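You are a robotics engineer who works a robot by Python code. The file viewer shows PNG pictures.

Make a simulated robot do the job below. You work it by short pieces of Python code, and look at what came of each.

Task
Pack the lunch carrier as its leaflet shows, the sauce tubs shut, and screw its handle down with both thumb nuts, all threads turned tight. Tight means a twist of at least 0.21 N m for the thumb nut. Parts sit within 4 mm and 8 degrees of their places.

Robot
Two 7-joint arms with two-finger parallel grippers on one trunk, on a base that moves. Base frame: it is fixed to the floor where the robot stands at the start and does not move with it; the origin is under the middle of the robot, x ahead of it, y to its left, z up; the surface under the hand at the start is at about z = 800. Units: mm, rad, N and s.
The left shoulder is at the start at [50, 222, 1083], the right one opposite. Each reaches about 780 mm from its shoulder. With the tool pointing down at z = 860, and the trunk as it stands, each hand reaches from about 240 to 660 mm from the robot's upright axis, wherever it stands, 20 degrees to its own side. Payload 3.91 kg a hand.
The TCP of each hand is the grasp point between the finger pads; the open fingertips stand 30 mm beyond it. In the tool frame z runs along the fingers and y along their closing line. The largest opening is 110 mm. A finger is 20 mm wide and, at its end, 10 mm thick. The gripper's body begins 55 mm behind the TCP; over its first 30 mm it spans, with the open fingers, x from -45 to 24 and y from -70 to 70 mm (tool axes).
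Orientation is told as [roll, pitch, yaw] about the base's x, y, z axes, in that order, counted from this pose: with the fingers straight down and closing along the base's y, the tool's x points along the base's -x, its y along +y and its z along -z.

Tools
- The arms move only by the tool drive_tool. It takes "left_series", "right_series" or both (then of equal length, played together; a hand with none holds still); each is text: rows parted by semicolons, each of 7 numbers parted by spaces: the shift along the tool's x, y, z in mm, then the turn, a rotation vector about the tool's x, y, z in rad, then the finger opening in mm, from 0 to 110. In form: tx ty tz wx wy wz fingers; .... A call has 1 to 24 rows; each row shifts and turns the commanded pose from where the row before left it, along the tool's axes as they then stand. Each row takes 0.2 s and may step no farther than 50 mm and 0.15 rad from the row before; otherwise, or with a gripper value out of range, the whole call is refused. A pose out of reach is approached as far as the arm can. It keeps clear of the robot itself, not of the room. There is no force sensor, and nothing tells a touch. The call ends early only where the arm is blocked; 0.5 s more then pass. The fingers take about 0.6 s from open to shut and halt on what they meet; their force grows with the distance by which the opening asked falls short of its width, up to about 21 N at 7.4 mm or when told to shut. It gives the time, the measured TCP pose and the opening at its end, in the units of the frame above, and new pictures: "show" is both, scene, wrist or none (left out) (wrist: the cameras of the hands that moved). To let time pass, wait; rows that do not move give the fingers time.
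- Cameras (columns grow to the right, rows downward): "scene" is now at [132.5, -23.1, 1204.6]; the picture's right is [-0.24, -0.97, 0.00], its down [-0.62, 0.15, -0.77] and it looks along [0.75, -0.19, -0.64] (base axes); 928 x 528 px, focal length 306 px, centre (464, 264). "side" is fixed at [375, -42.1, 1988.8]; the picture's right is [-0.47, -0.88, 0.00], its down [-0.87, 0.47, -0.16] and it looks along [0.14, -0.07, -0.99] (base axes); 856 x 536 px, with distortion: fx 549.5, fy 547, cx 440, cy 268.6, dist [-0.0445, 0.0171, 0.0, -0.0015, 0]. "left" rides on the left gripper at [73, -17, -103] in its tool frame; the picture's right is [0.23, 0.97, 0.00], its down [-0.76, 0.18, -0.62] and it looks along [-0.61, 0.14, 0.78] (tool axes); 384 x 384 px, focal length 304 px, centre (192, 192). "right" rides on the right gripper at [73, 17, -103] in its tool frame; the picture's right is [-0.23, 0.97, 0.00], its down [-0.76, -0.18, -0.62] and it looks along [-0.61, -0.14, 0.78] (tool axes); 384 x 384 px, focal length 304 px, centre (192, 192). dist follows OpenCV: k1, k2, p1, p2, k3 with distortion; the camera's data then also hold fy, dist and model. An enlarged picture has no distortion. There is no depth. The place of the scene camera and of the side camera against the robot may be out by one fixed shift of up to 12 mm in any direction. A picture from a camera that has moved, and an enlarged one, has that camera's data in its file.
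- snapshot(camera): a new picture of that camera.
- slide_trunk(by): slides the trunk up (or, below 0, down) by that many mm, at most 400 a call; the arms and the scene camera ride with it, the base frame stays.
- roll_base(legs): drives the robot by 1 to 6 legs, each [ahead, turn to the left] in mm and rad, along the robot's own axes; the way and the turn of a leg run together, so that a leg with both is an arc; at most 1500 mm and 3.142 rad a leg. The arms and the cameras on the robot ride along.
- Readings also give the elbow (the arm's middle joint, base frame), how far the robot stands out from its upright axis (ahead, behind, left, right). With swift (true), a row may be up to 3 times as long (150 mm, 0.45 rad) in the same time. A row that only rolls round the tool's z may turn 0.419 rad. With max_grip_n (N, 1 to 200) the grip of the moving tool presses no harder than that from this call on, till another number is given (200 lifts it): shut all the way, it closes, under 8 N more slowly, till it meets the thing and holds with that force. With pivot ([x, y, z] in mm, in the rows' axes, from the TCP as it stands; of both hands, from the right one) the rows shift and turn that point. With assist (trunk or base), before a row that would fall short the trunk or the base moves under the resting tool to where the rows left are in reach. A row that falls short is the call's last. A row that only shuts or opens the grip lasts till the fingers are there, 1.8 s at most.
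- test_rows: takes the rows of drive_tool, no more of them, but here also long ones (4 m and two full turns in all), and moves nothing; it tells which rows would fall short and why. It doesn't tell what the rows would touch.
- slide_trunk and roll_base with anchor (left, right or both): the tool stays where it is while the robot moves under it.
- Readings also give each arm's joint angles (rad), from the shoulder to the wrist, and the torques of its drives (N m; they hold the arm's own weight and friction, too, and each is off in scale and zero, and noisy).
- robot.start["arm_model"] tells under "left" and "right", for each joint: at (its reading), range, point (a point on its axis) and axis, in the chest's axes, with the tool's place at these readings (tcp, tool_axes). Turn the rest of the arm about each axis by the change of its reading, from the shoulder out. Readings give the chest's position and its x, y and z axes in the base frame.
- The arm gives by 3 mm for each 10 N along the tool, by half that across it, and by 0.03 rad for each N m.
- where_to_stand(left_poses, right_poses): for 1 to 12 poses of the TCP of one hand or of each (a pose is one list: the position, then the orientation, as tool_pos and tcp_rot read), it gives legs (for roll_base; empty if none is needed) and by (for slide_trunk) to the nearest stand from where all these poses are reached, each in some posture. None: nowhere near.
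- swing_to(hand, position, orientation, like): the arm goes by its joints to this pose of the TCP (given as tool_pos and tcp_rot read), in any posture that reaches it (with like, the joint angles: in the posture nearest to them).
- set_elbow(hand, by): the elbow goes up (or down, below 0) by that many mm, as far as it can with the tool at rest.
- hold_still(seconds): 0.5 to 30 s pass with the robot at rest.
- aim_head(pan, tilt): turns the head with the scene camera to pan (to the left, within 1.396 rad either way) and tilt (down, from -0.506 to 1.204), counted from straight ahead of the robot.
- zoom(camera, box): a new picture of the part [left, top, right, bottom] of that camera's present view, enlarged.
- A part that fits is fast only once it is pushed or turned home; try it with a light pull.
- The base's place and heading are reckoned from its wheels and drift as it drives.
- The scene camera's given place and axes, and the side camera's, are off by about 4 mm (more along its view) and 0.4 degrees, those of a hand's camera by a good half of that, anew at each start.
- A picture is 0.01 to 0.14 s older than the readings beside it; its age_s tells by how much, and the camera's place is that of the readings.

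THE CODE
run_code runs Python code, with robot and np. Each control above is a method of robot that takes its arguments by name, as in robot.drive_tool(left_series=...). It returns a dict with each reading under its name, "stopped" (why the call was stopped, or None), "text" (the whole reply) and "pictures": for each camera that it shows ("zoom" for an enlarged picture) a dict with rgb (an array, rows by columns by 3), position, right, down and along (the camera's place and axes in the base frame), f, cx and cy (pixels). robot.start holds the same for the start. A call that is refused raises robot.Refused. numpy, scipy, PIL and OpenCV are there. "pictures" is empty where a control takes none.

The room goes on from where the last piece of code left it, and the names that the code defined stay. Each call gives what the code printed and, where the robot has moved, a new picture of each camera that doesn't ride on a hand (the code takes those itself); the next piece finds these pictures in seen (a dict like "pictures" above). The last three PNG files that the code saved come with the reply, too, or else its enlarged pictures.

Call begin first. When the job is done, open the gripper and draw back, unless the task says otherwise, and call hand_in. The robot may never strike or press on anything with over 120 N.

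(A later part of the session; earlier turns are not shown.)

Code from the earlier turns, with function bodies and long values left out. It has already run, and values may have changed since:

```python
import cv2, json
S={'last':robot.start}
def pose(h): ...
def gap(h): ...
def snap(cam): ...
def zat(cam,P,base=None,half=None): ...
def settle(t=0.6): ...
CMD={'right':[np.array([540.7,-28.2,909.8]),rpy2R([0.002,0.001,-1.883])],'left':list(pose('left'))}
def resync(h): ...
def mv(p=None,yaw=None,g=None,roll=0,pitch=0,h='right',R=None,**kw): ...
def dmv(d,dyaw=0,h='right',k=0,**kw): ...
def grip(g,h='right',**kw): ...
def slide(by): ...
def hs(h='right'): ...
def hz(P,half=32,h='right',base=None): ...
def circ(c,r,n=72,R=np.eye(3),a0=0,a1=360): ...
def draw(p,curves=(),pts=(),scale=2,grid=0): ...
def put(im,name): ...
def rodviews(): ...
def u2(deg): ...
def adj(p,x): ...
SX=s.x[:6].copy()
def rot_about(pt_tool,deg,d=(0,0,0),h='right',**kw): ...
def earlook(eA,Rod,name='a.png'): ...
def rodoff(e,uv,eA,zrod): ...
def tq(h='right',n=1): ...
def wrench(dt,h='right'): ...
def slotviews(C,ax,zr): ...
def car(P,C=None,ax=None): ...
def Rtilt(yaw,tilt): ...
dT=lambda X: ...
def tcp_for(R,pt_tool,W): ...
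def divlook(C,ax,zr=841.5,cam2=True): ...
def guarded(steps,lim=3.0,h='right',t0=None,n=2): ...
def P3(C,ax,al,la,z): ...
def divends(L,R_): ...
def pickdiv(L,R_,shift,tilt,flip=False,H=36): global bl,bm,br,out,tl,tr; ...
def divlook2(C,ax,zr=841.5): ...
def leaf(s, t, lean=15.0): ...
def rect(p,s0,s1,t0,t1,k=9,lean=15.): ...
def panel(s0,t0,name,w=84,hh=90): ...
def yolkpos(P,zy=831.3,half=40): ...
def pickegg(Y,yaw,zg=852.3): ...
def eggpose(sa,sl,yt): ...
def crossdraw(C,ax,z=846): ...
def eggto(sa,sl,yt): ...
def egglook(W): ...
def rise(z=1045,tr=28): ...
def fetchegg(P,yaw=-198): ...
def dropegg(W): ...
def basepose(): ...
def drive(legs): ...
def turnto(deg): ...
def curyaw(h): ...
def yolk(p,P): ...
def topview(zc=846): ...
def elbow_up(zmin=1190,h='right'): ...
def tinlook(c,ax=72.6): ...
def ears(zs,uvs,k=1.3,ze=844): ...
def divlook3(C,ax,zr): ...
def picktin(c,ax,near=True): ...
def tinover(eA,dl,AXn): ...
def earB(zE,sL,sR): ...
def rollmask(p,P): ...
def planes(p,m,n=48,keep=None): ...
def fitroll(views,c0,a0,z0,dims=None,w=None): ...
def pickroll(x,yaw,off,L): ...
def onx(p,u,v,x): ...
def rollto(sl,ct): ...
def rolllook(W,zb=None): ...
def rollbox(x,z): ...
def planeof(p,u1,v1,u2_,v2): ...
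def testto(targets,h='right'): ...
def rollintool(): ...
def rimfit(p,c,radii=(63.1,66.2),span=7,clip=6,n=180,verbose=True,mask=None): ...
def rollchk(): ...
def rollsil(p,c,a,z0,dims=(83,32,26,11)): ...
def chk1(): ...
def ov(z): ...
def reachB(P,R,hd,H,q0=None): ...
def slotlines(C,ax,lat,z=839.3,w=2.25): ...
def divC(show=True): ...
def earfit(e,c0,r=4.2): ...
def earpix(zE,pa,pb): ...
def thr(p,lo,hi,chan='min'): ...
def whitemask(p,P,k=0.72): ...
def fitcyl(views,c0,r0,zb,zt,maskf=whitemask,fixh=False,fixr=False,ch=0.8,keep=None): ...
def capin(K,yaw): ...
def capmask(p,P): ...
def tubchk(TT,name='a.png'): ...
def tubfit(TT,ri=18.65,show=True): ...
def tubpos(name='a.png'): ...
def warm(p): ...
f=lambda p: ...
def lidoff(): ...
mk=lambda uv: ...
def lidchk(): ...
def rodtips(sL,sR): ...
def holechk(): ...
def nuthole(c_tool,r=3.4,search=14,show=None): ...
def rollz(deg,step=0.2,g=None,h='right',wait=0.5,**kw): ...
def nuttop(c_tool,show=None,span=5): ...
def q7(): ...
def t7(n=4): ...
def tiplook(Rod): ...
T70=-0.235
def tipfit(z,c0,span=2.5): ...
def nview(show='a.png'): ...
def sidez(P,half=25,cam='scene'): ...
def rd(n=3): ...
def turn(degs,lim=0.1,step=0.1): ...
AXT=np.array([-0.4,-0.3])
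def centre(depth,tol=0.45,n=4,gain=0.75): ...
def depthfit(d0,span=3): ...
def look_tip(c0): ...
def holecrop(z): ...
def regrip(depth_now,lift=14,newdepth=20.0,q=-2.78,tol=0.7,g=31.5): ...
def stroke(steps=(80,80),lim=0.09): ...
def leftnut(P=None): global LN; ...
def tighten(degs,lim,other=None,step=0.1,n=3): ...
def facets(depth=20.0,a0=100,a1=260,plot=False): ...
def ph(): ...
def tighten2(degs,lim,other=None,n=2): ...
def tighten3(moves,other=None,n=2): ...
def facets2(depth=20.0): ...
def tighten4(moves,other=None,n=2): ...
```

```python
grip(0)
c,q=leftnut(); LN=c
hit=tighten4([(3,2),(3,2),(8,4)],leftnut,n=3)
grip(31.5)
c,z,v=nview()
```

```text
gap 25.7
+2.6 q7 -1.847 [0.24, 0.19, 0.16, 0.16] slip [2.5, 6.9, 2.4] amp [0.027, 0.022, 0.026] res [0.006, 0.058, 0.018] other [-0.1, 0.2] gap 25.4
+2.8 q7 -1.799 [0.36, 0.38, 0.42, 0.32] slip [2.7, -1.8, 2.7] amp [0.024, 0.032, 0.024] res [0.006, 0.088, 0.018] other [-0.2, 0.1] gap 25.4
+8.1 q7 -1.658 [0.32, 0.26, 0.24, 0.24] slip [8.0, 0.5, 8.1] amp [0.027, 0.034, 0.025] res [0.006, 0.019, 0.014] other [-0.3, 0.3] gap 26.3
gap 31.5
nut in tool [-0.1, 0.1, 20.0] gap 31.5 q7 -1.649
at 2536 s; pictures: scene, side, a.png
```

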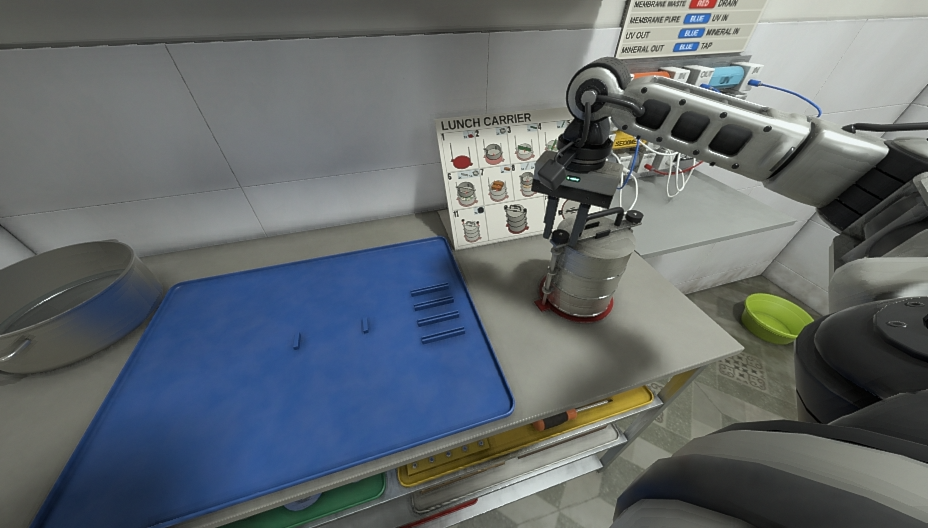

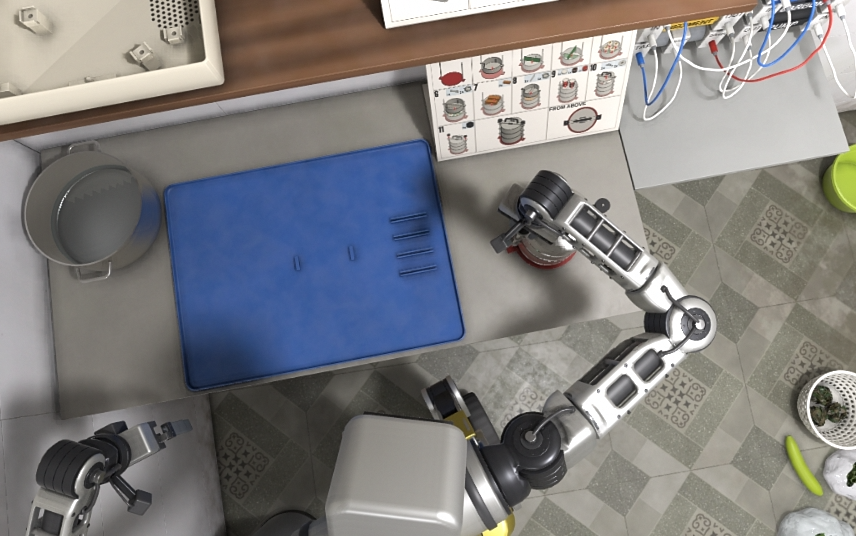

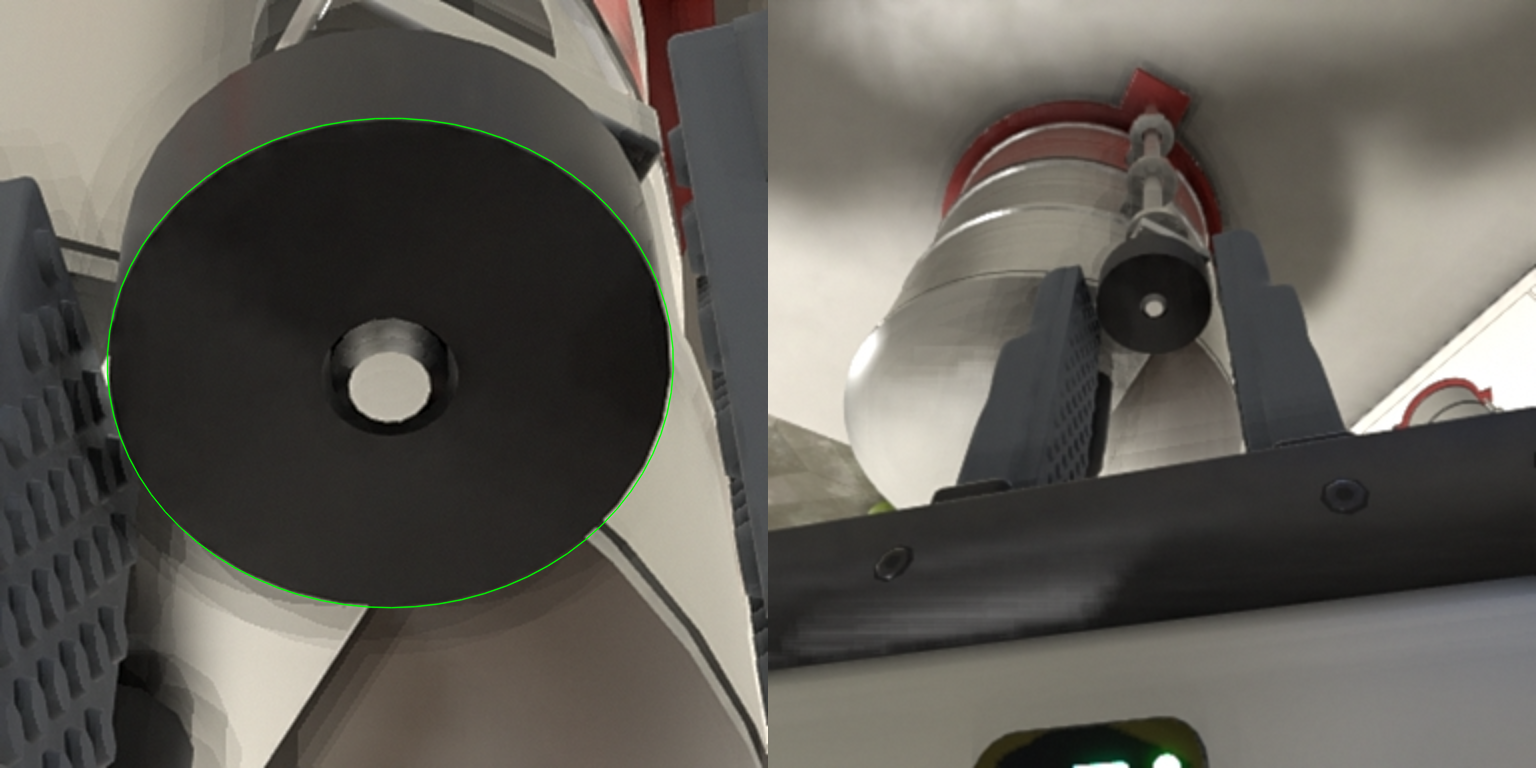

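```python
slide(55); resync('right')
elbow_up(1200); resync('right')
sb=adj(snap('scene'),SX); qa=adj(zat('scene',np.array([480,-454,978.]),sb,half=22),SX)
a=qa['rgb'].astype(np.float32).mean(2); qq=dict(qa); qq['rgb']=np.dstack([np.log(a+6)*50]*3)
sR=rimfit(qq,[480,-454,977.5],radii=(14.0,),span=10,verbose=True,clip=4)
put(draw(qa,[circ(sR,14)],scale=1),'b.png')
RR=sR+[0.9,0.3,0]
mv([RR[0],RR[1],1052],-70,step=25)
settle(0.5)
dep=pose('right')[0][2]-977.5
c,z,v=nuttop(np.array([AXT[0],AXT[1],dep]),span=8); print(c,q7(),S['last']['right_elbow'])
put(np.hstack([draw(z,[circ(c,14)],scale=2), cv2.resize(v['rgb'].astype(np.uint8),(768,768))]),'a.png')
```

```text
elbow [242.5, -395.7, 1194.1] None
rim [478.6, -453.0, 977.5] score 131.3
right pos [480.4, -453.4, 1053.1] rot [-0.005, 0.002, -1.22] gap 31.5 t=2542.0
[ 3.1  0.1 75. ] -2.037 [198.3, -403.8, 1220.9]
at 2542 s; pictures: scene, side, b.png, a.png
```

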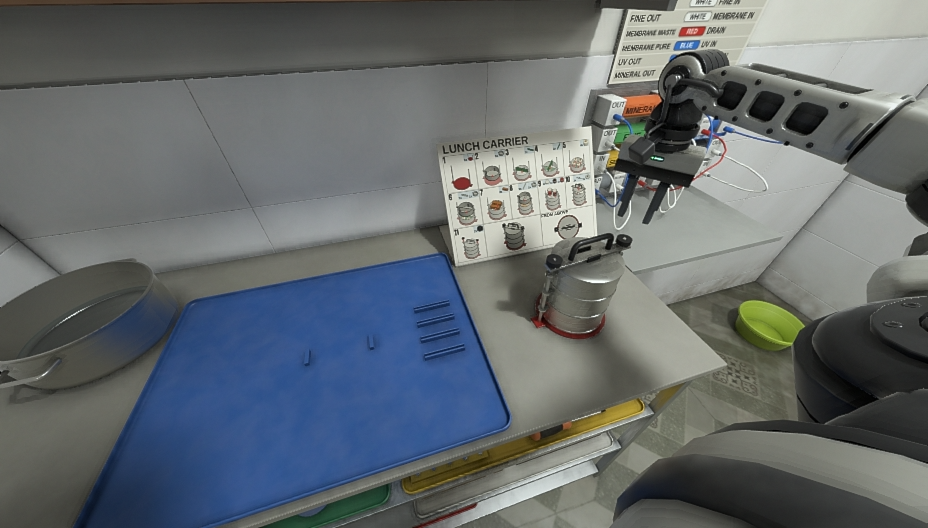

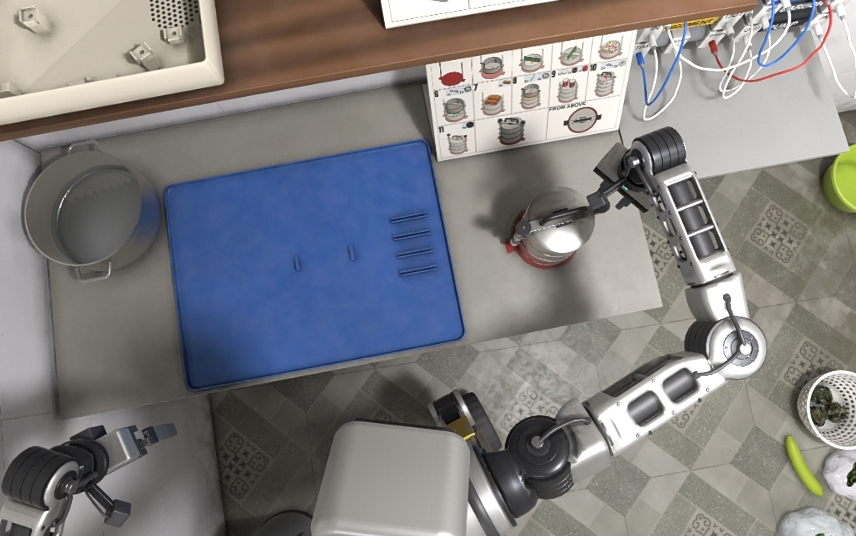

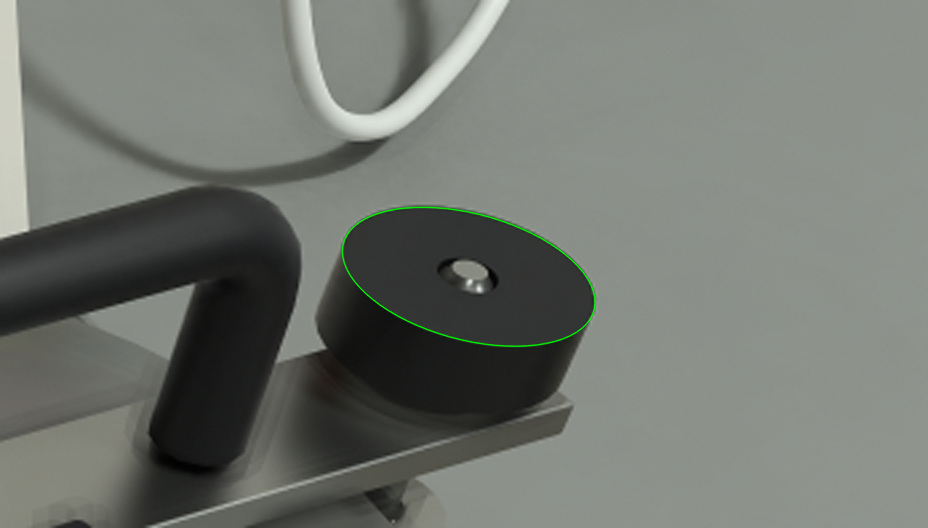

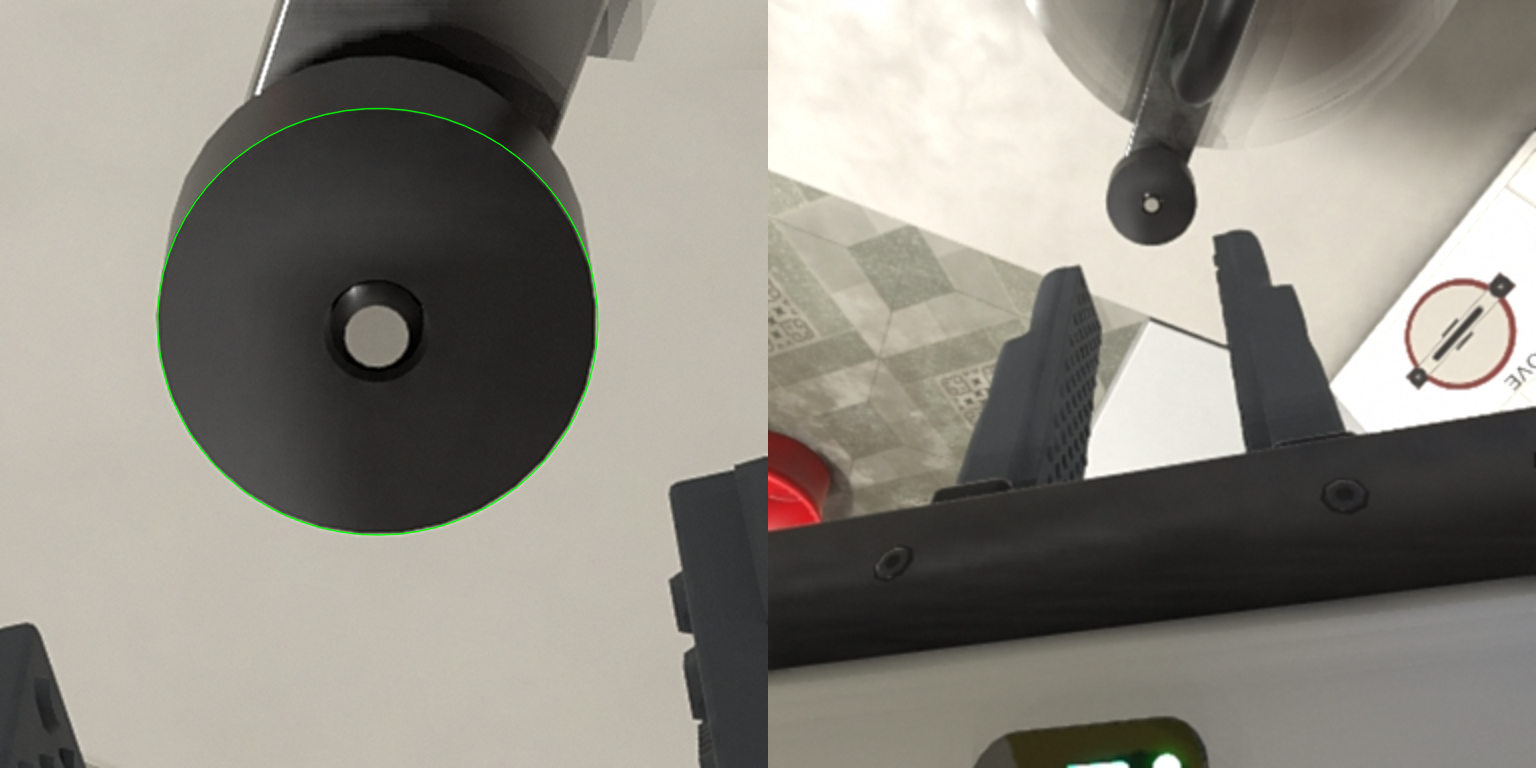

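```python
e=np.array([c[0]-AXT[0],c[1]-AXT[1],0]); d=CMD['right'][1]@e; d[2]=0
dmv(d*0.85,quiet=True); settle(0.5)
slide(-(pose('right')[0][2]-977.5-36))
dep=pose('right')[0][2]-977.5; print(dep)
c,z,v=centre(dep,tol=0.6)
dep=pose('right')[0][2]-977.5
tot,hit,t0=guarded([5,dep-20-9,4],lim=2.5)
c,z,v=nview()
if not hit and np.hypot(c[0]+0.4,c[1]+0.3)<1.5:
    q=sidez([508,-306,977.5],30)
    a=q['rgb'].astype(np.float32).mean(2); qq=dict(q); qq['rgb']=np.dstack([np.log(a+6)*50]*3)
    LN=rimfit(qq,[508,-306,977.5],radii=(14.0,),span=10,verbose=True,clip=4)
    grip(0)
    hit=tighten4([(3,2),(3,2),(3,2),(8,4)],leftnut,n=3)
    grip(31.5)
    c,z,v=nview('b.png')
```

```text
35.700000000000045
  off [1.1, -0.4]
  off [-0.3, -0.6]
  off [0.3, 0.3]
  down 5.0 z 1009.7 F [0.1 0.3 0.2]
  down 13.1 z 1001.4 F [ 0.   0.2 -0.4]
  down 17.1 z 997.1 F [-0.1  0.2 -0.1]
nut in tool [-1.2, -0.4, 20.0] gap 31.5 q7 -2.023
rim [509.0, -304.6, 977.5] score 70.2
gap 26.8
+2.8 q7 -1.974 [0.1, 0.1, 0.08, 0.08] slip [2.9, 2.7, 2.9] amp [0.026, 0.026, 0.025] res [0.011, 0.009, 0.006] other [0.2, -0.1] gap 26.7
+3.2 q7 -1.918 [0.06, 0.06, 0.04, 0.05] slip [3.2, 3.4, 3.1] amp [0.027, 0.027, 0.028] res [0.011, 0.009, 0.006] other [0.3, -0.2] gap 26.6
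+3.1 q7 -1.864 [0.12, 0.07, 0.04, 0.01] slip [3.0, 2.9, 3.0] amp [0.028, 0.023, 0.027] res [0.009, 0.007, 0.007] other [0.2, -0.1] gap 26.0
+7.8 q7 -1.728 [0.3, 0.22, 0.22, 0.15] slip [7.6, 7.8, 7.9] amp [0.027, 0.027, 0.026] res [0.01, 0.006, 0.006] other [0.3, -0.1] gap 25.2
gap 31.1
nut in tool [-1.6, -0.1, 20.0] gap 31.1 q7 -1.719
at 2566 s; pictures: scene, side, a.png, b.png
```

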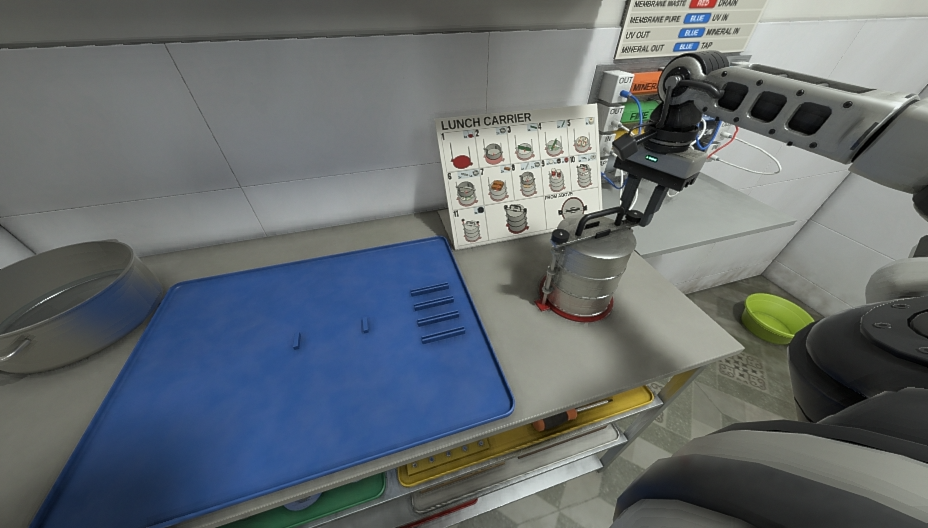

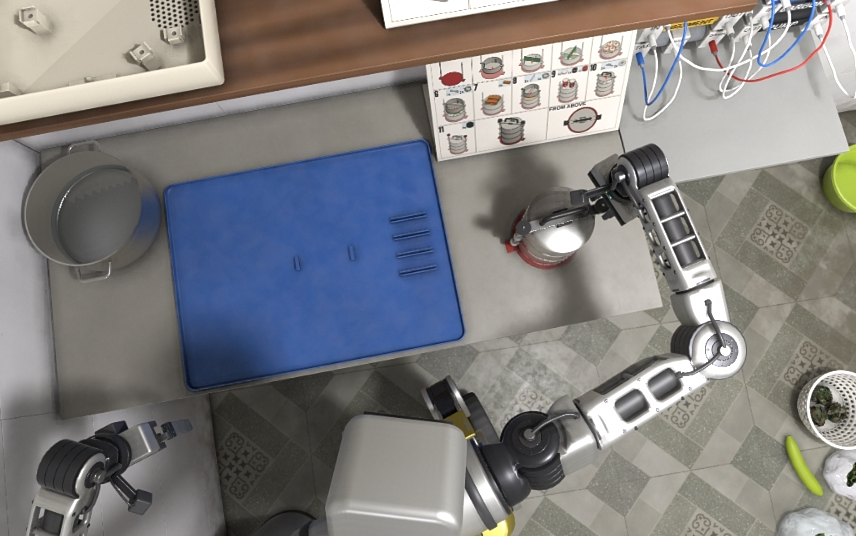

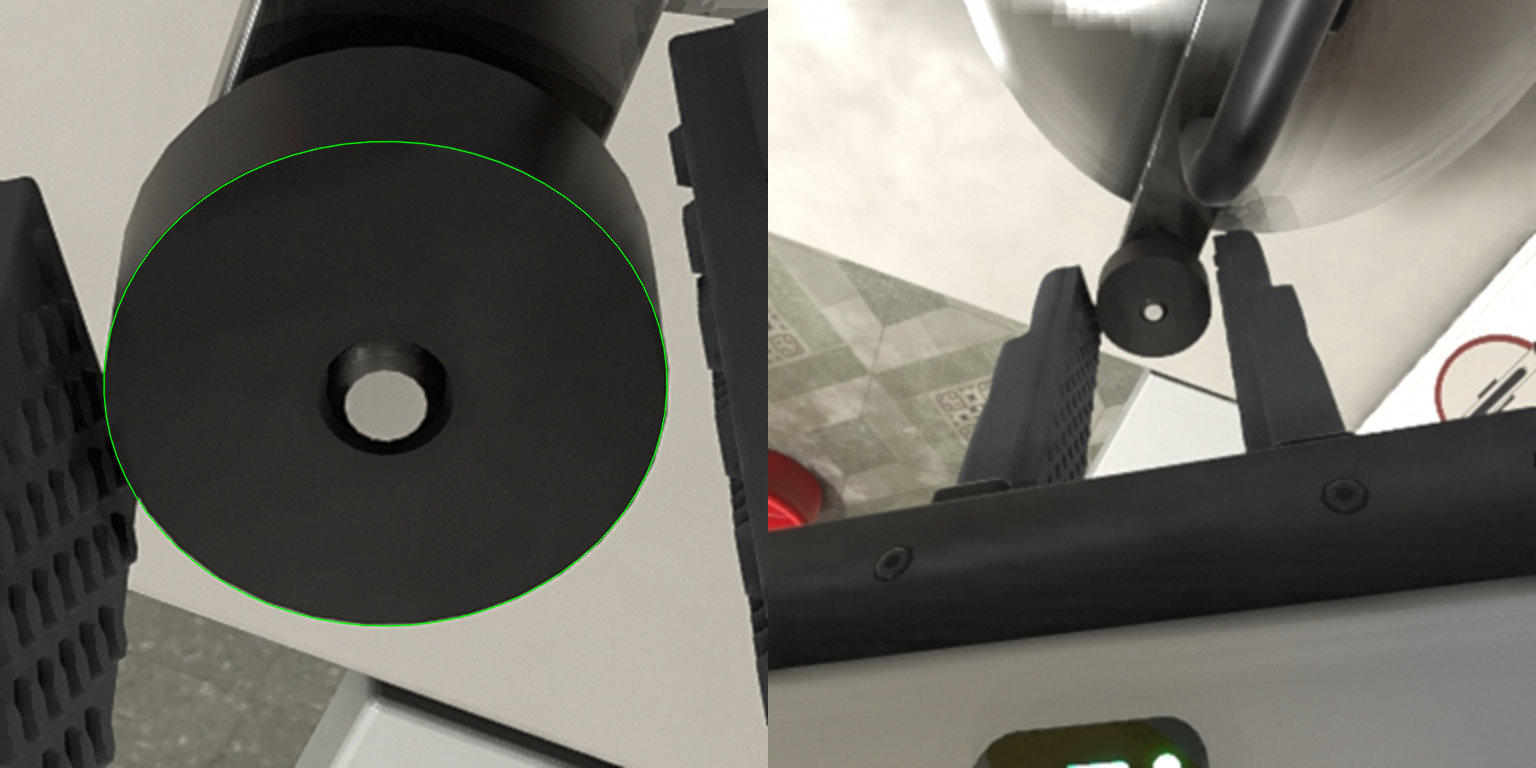

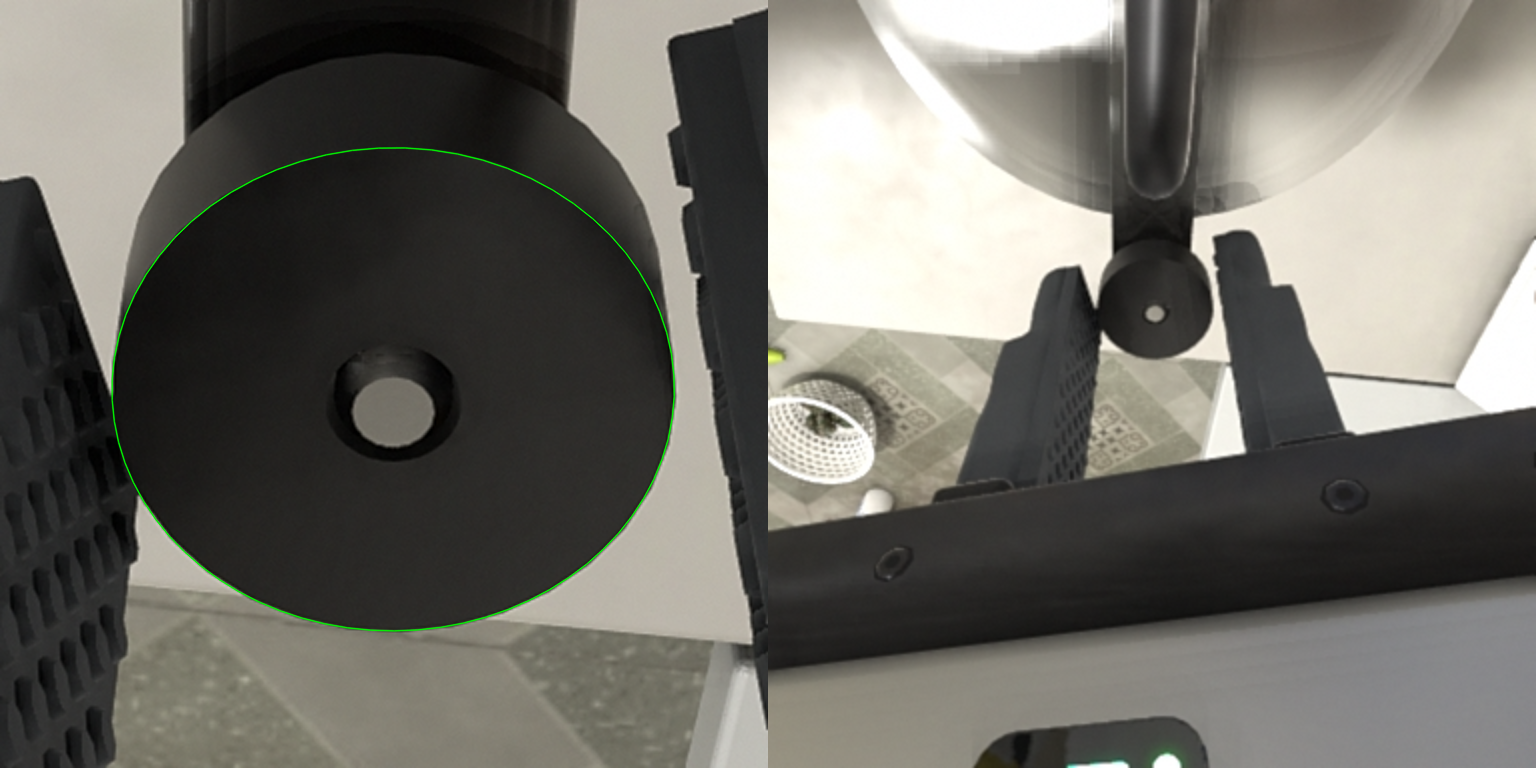

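```python
c,z,v=centre(19.5,tol=0.6,n=3)
grip(0)
hit=tighten4([(2.5,2),(2.5,2),(2.5,2),(2.5,2)],leftnut,n=3)
grip(31.5)
c,z,v=nview('a.png')
```

```text
off [-0.9, 0.3]
  off [0.1, -0.4]
gap 25.1
+1.7 q7 -1.693 [0.4, 0.4, 0.34, 0.27] slip [1.5, 1.4, 1.6] amp [0.026, 0.023, 0.028] res [0.008, 0.007, 0.007] other [0.4, -0.4] gap 25.4
+2.4 q7 -1.651 [0.38, 0.36, 0.3, 0.34] slip [1.6, 2.0, 1.8] amp [0.028, 0.024, 0.027] res [0.009, 0.007, 0.006] other [1.6, 0.4] gap 25.4
+3.0 q7 -1.599 [0.34, 0.34, 0.28, 0.27] slip [2.7, 2.6, 2.8] amp [0.026, 0.026, 0.026] res [0.009, 0.007, 0.008] other [1.6, 0.1] gap 25.9
+2.0 q7 -1.564 [0.36, 0.34, 0.28, 0.38] slip [1.8, 1.6, 2.4] amp [0.029, 0.027, 0.025] res [0.008, 0.007, 0.007] other [2.0, 0.0] gap 26.2
gap 31.1
nut in tool [0.8, -1.3, 20.0] gap 31.1 q7 -1.548
at 2579 s; pictures: scene, side, a.png
```

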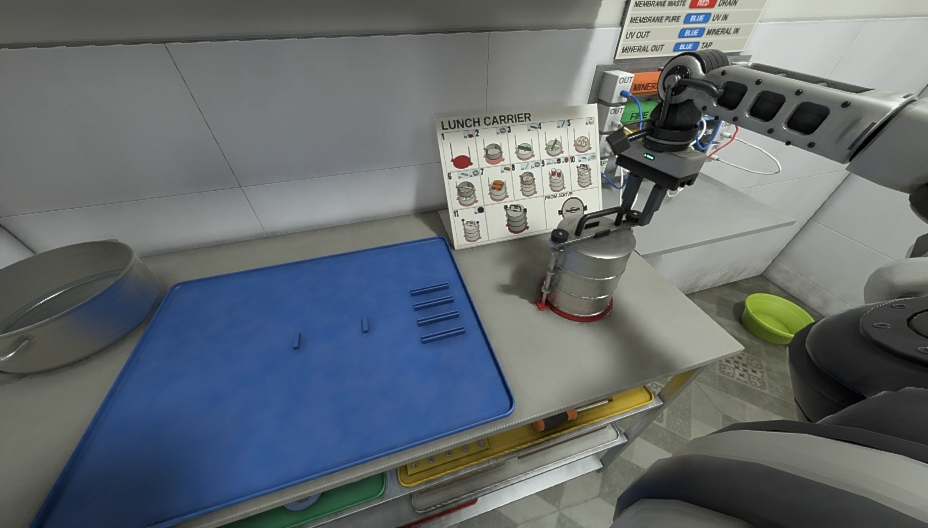

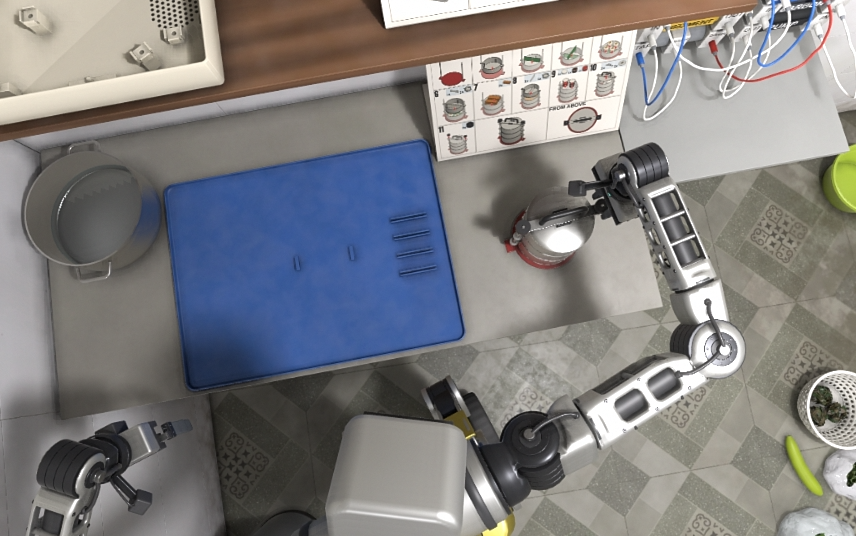

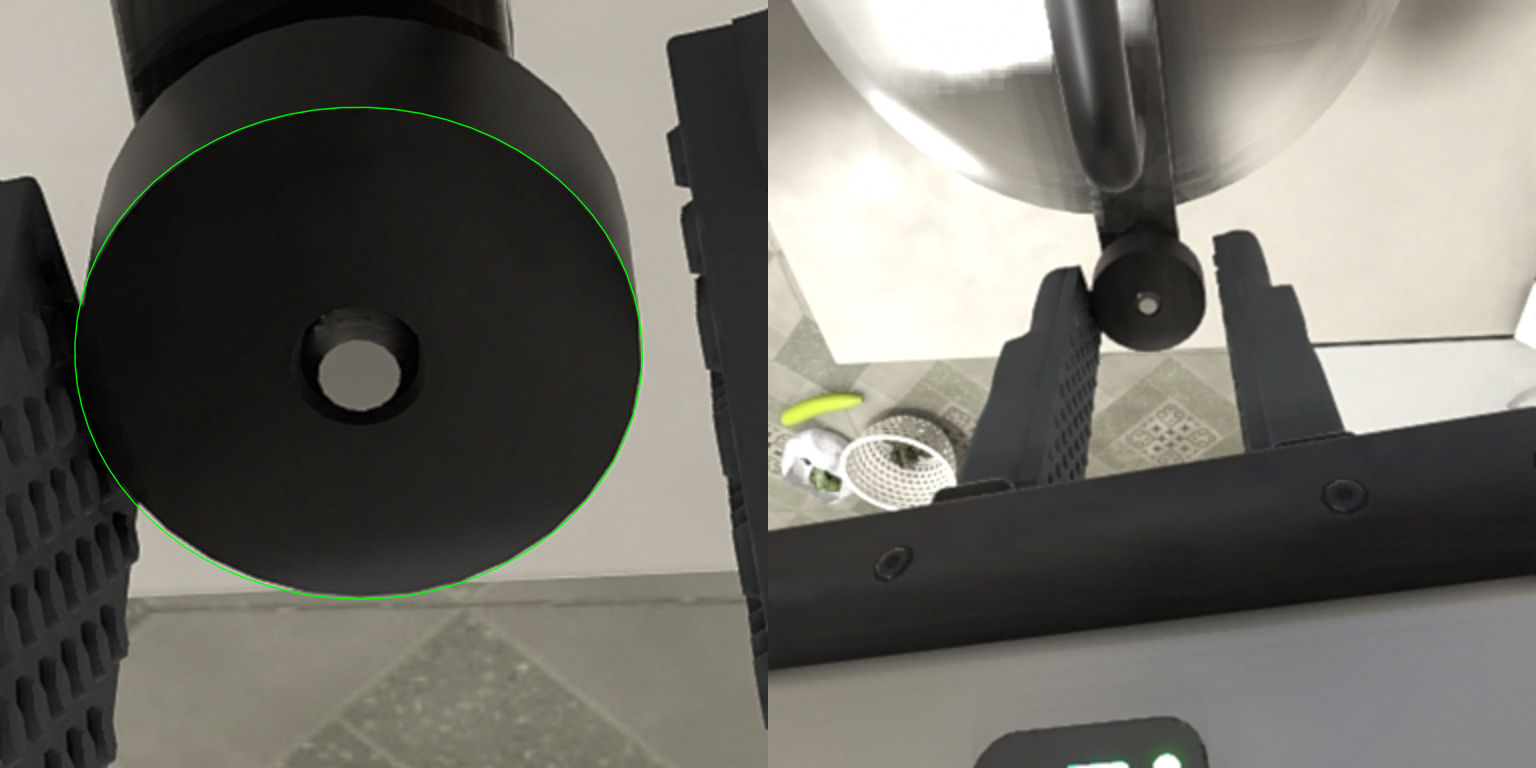

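```python
slide(55); resync('right')
p=CMD['right'][0]; mv([p[0],p[1],1110],R=CMD['right'][1],step=25,g=31.5)
grip(110)
v1=hs()
mv([400,-470,1130],-70,step=30)
settle(0.5)
zb=sidez([494,-378,900],130); zc=sidez([494,-378,965],100)
put(np.vstack([zb['rgb'],zc['rgb']]).astype(np.uint8),'a.png')
zs=sidez([494,-378,900],150,cam='side'); put(zs['rgb'].astype(np.uint8),'b.png')
put(cv2.resize(v1['rgb'].astype(np.uint8),(768,768)),'c.png')
print(pose('right')[0],pose('left')[0],gap('right'),gap('left'))
```

```text
right pos [479.8, -450.7, 1111.0] rot [-0.003, -0.002, -1.698] gap 31.1 t=2582.4
gap 109.8
right pos [401.7, -470.3, 1128.8] rot [0.002, 0.001, -1.22] gap 109.8 t=2585.5
[ 401.8 -470.3 1128.7] [ 467.7  451.6 1106.2] 109.8 109.9
at 2586 s; pictures: scene, side, a.png, b.png, c.png
```

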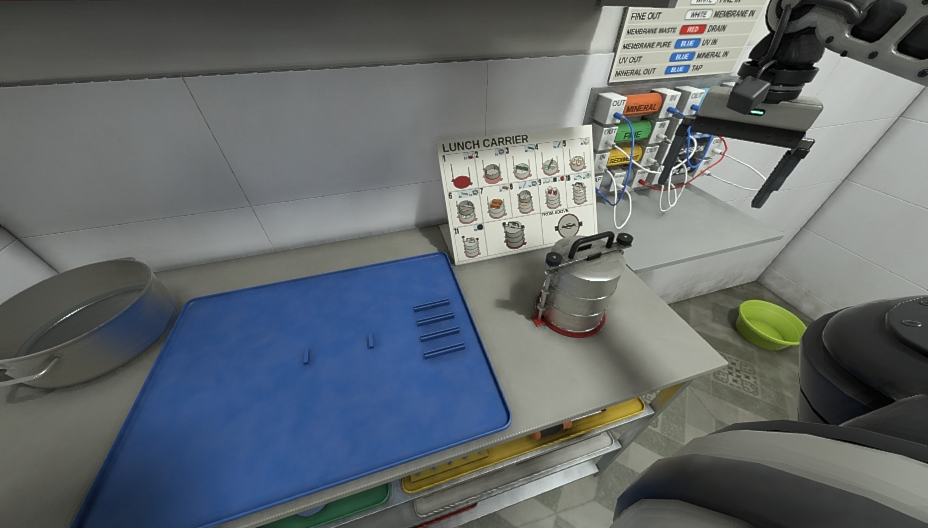

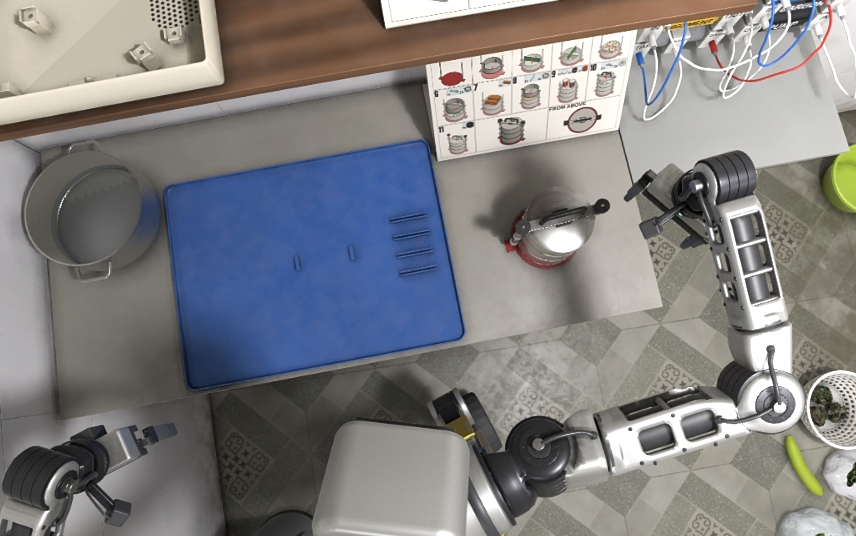

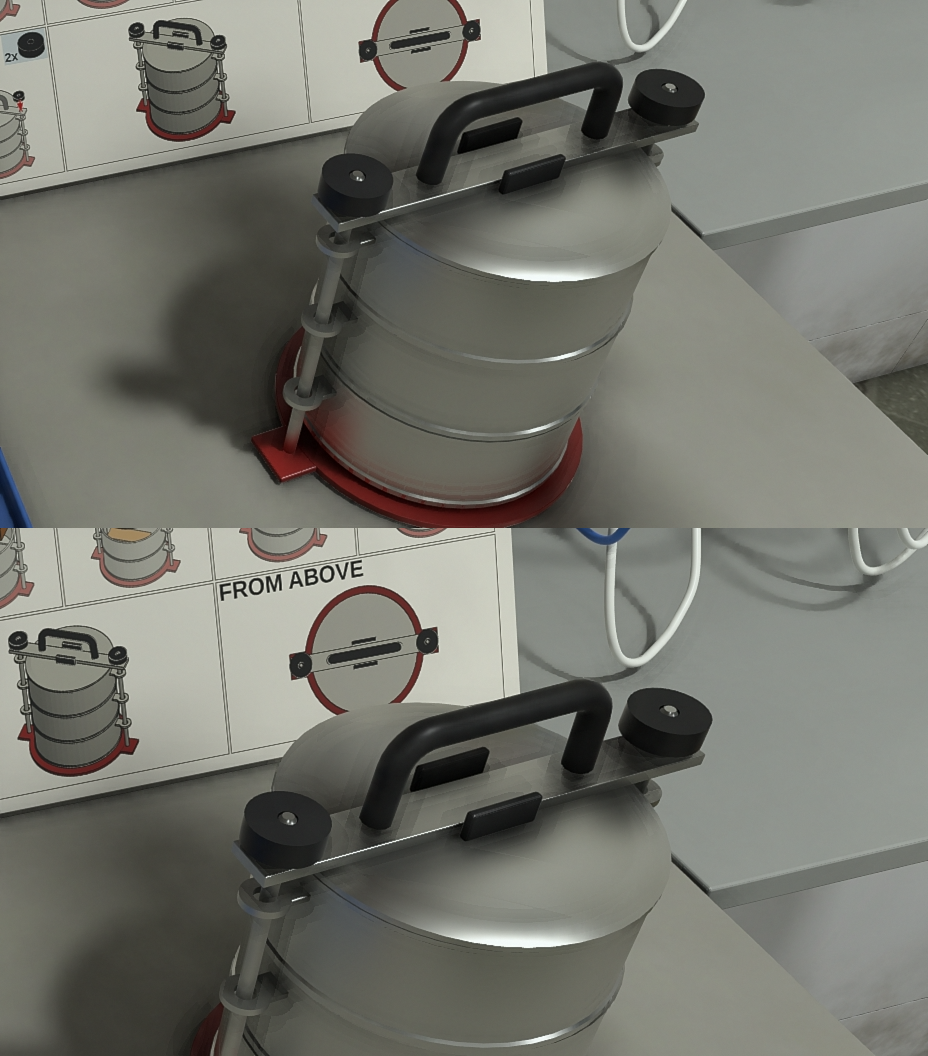

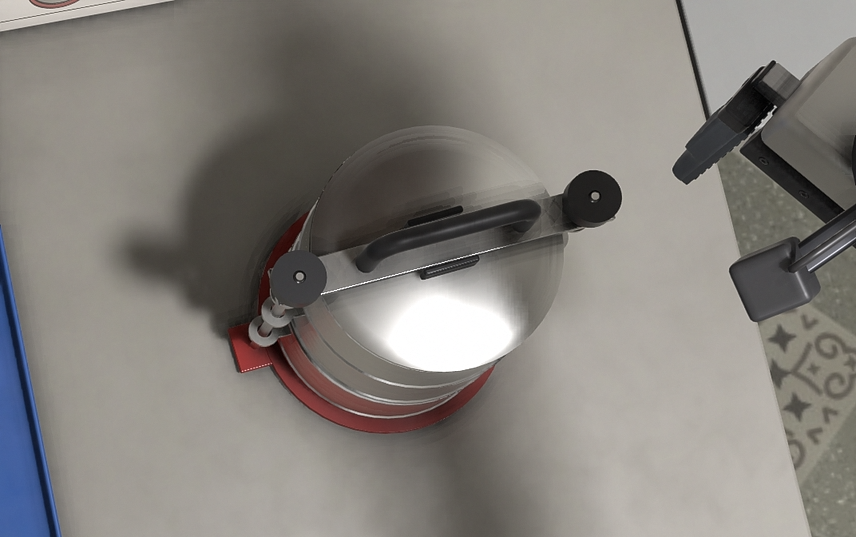

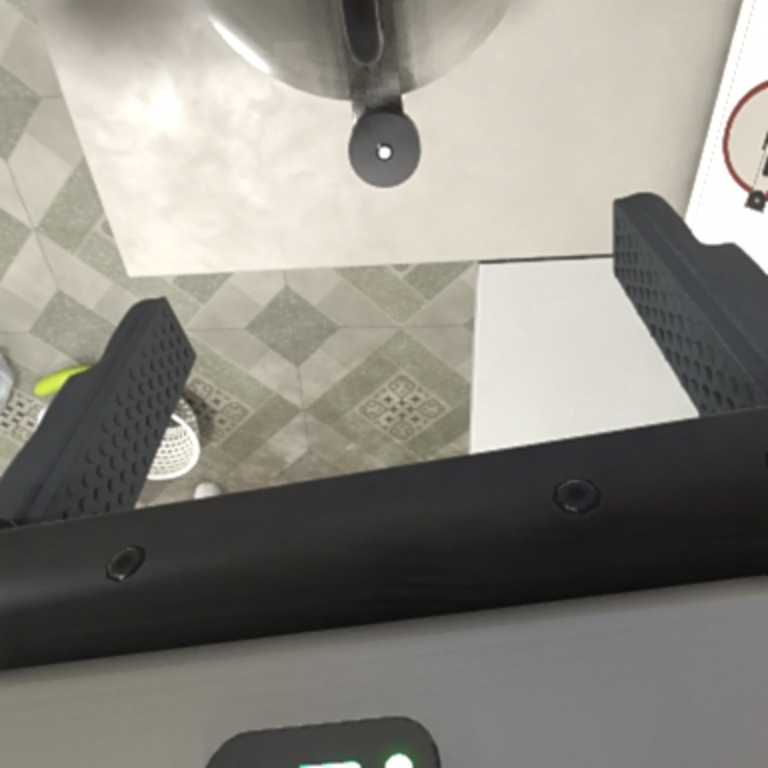

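```python
hold=settle(3.0)
s0=robot.start['pictures']['side']['rgb'].astype(np.uint8); s1=snap('side')['rgb'].astype(np.uint8)
put(np.hstack([s0,s1]),'a.png')
sb=adj(snap('scene'),SX); out=[]
for g0 in ([511,-297,977.5],[479,-453,977.5]):
    qa=adj(zat('scene',np.array(g0,float),sb,half=22),SX)
    a=qa['rgb'].astype(np.float32).mean(2); qq=dict(qa); qq['rgb']=np.dstack([np.log(a+6)*50]*3)
    out.append(rimfit(qq,g0,radii=(14.0,),span=8,verbose=True,clip=4))
d=out[0]-out[1]; print('centre',(out[0]+out[1])/2,'axis',np.degrees(np.arctan2(d[1],d[0])),'was (492.3,-376.6), 83.9')
```

```text
rim [511.4, -296.4, 977.5] score 104.3
rim [478.0, -452.3, 977.5] score 141.5
centre [ 494.7 -374.4  977.5] axis 77.90775281345034 was (492.3,-376.6), 83.9
at 2589 s; pictures: scene, side, a.png
```

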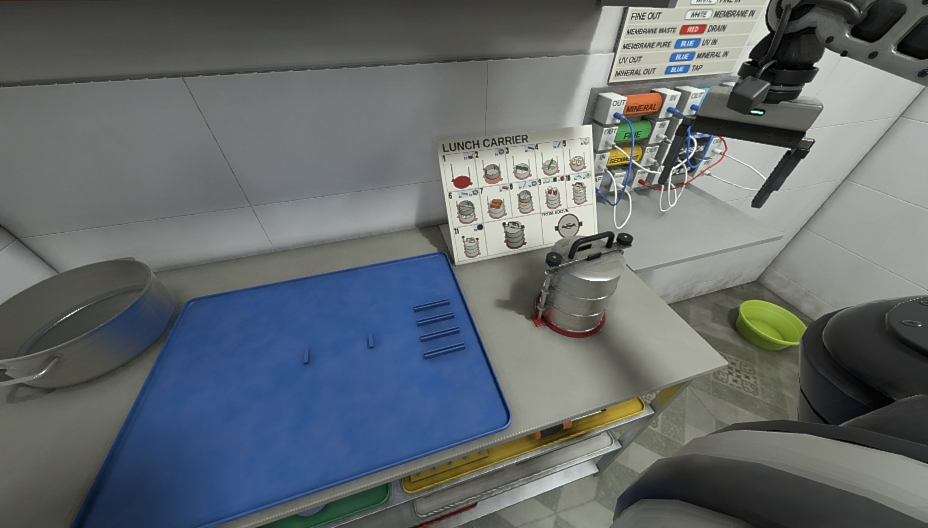

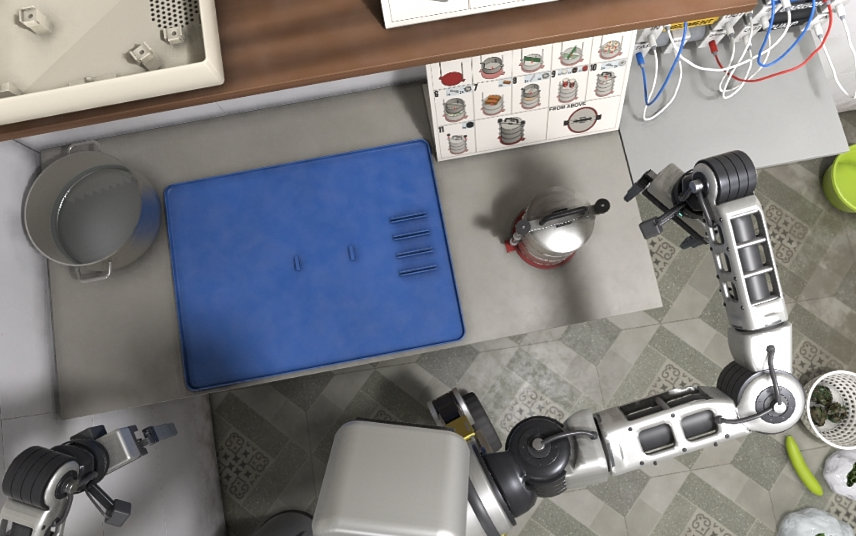

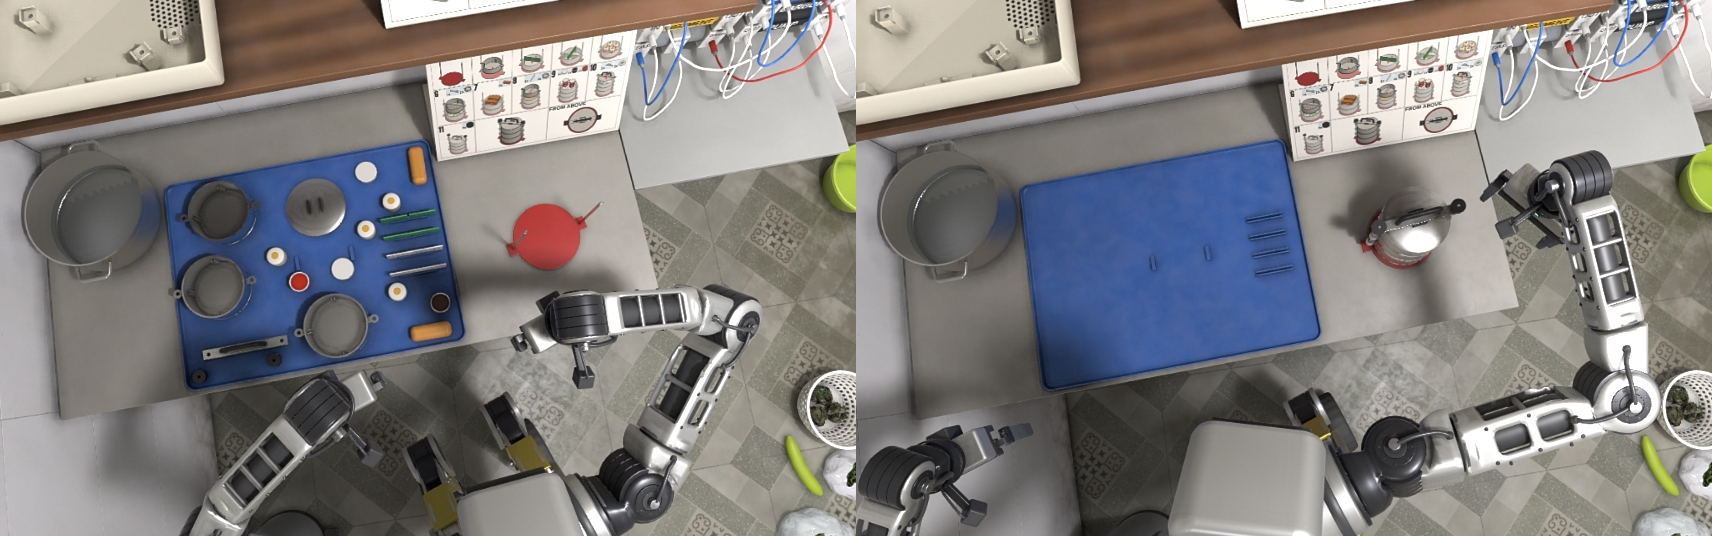

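Request:
hand_in()

```text
Handed in.
```

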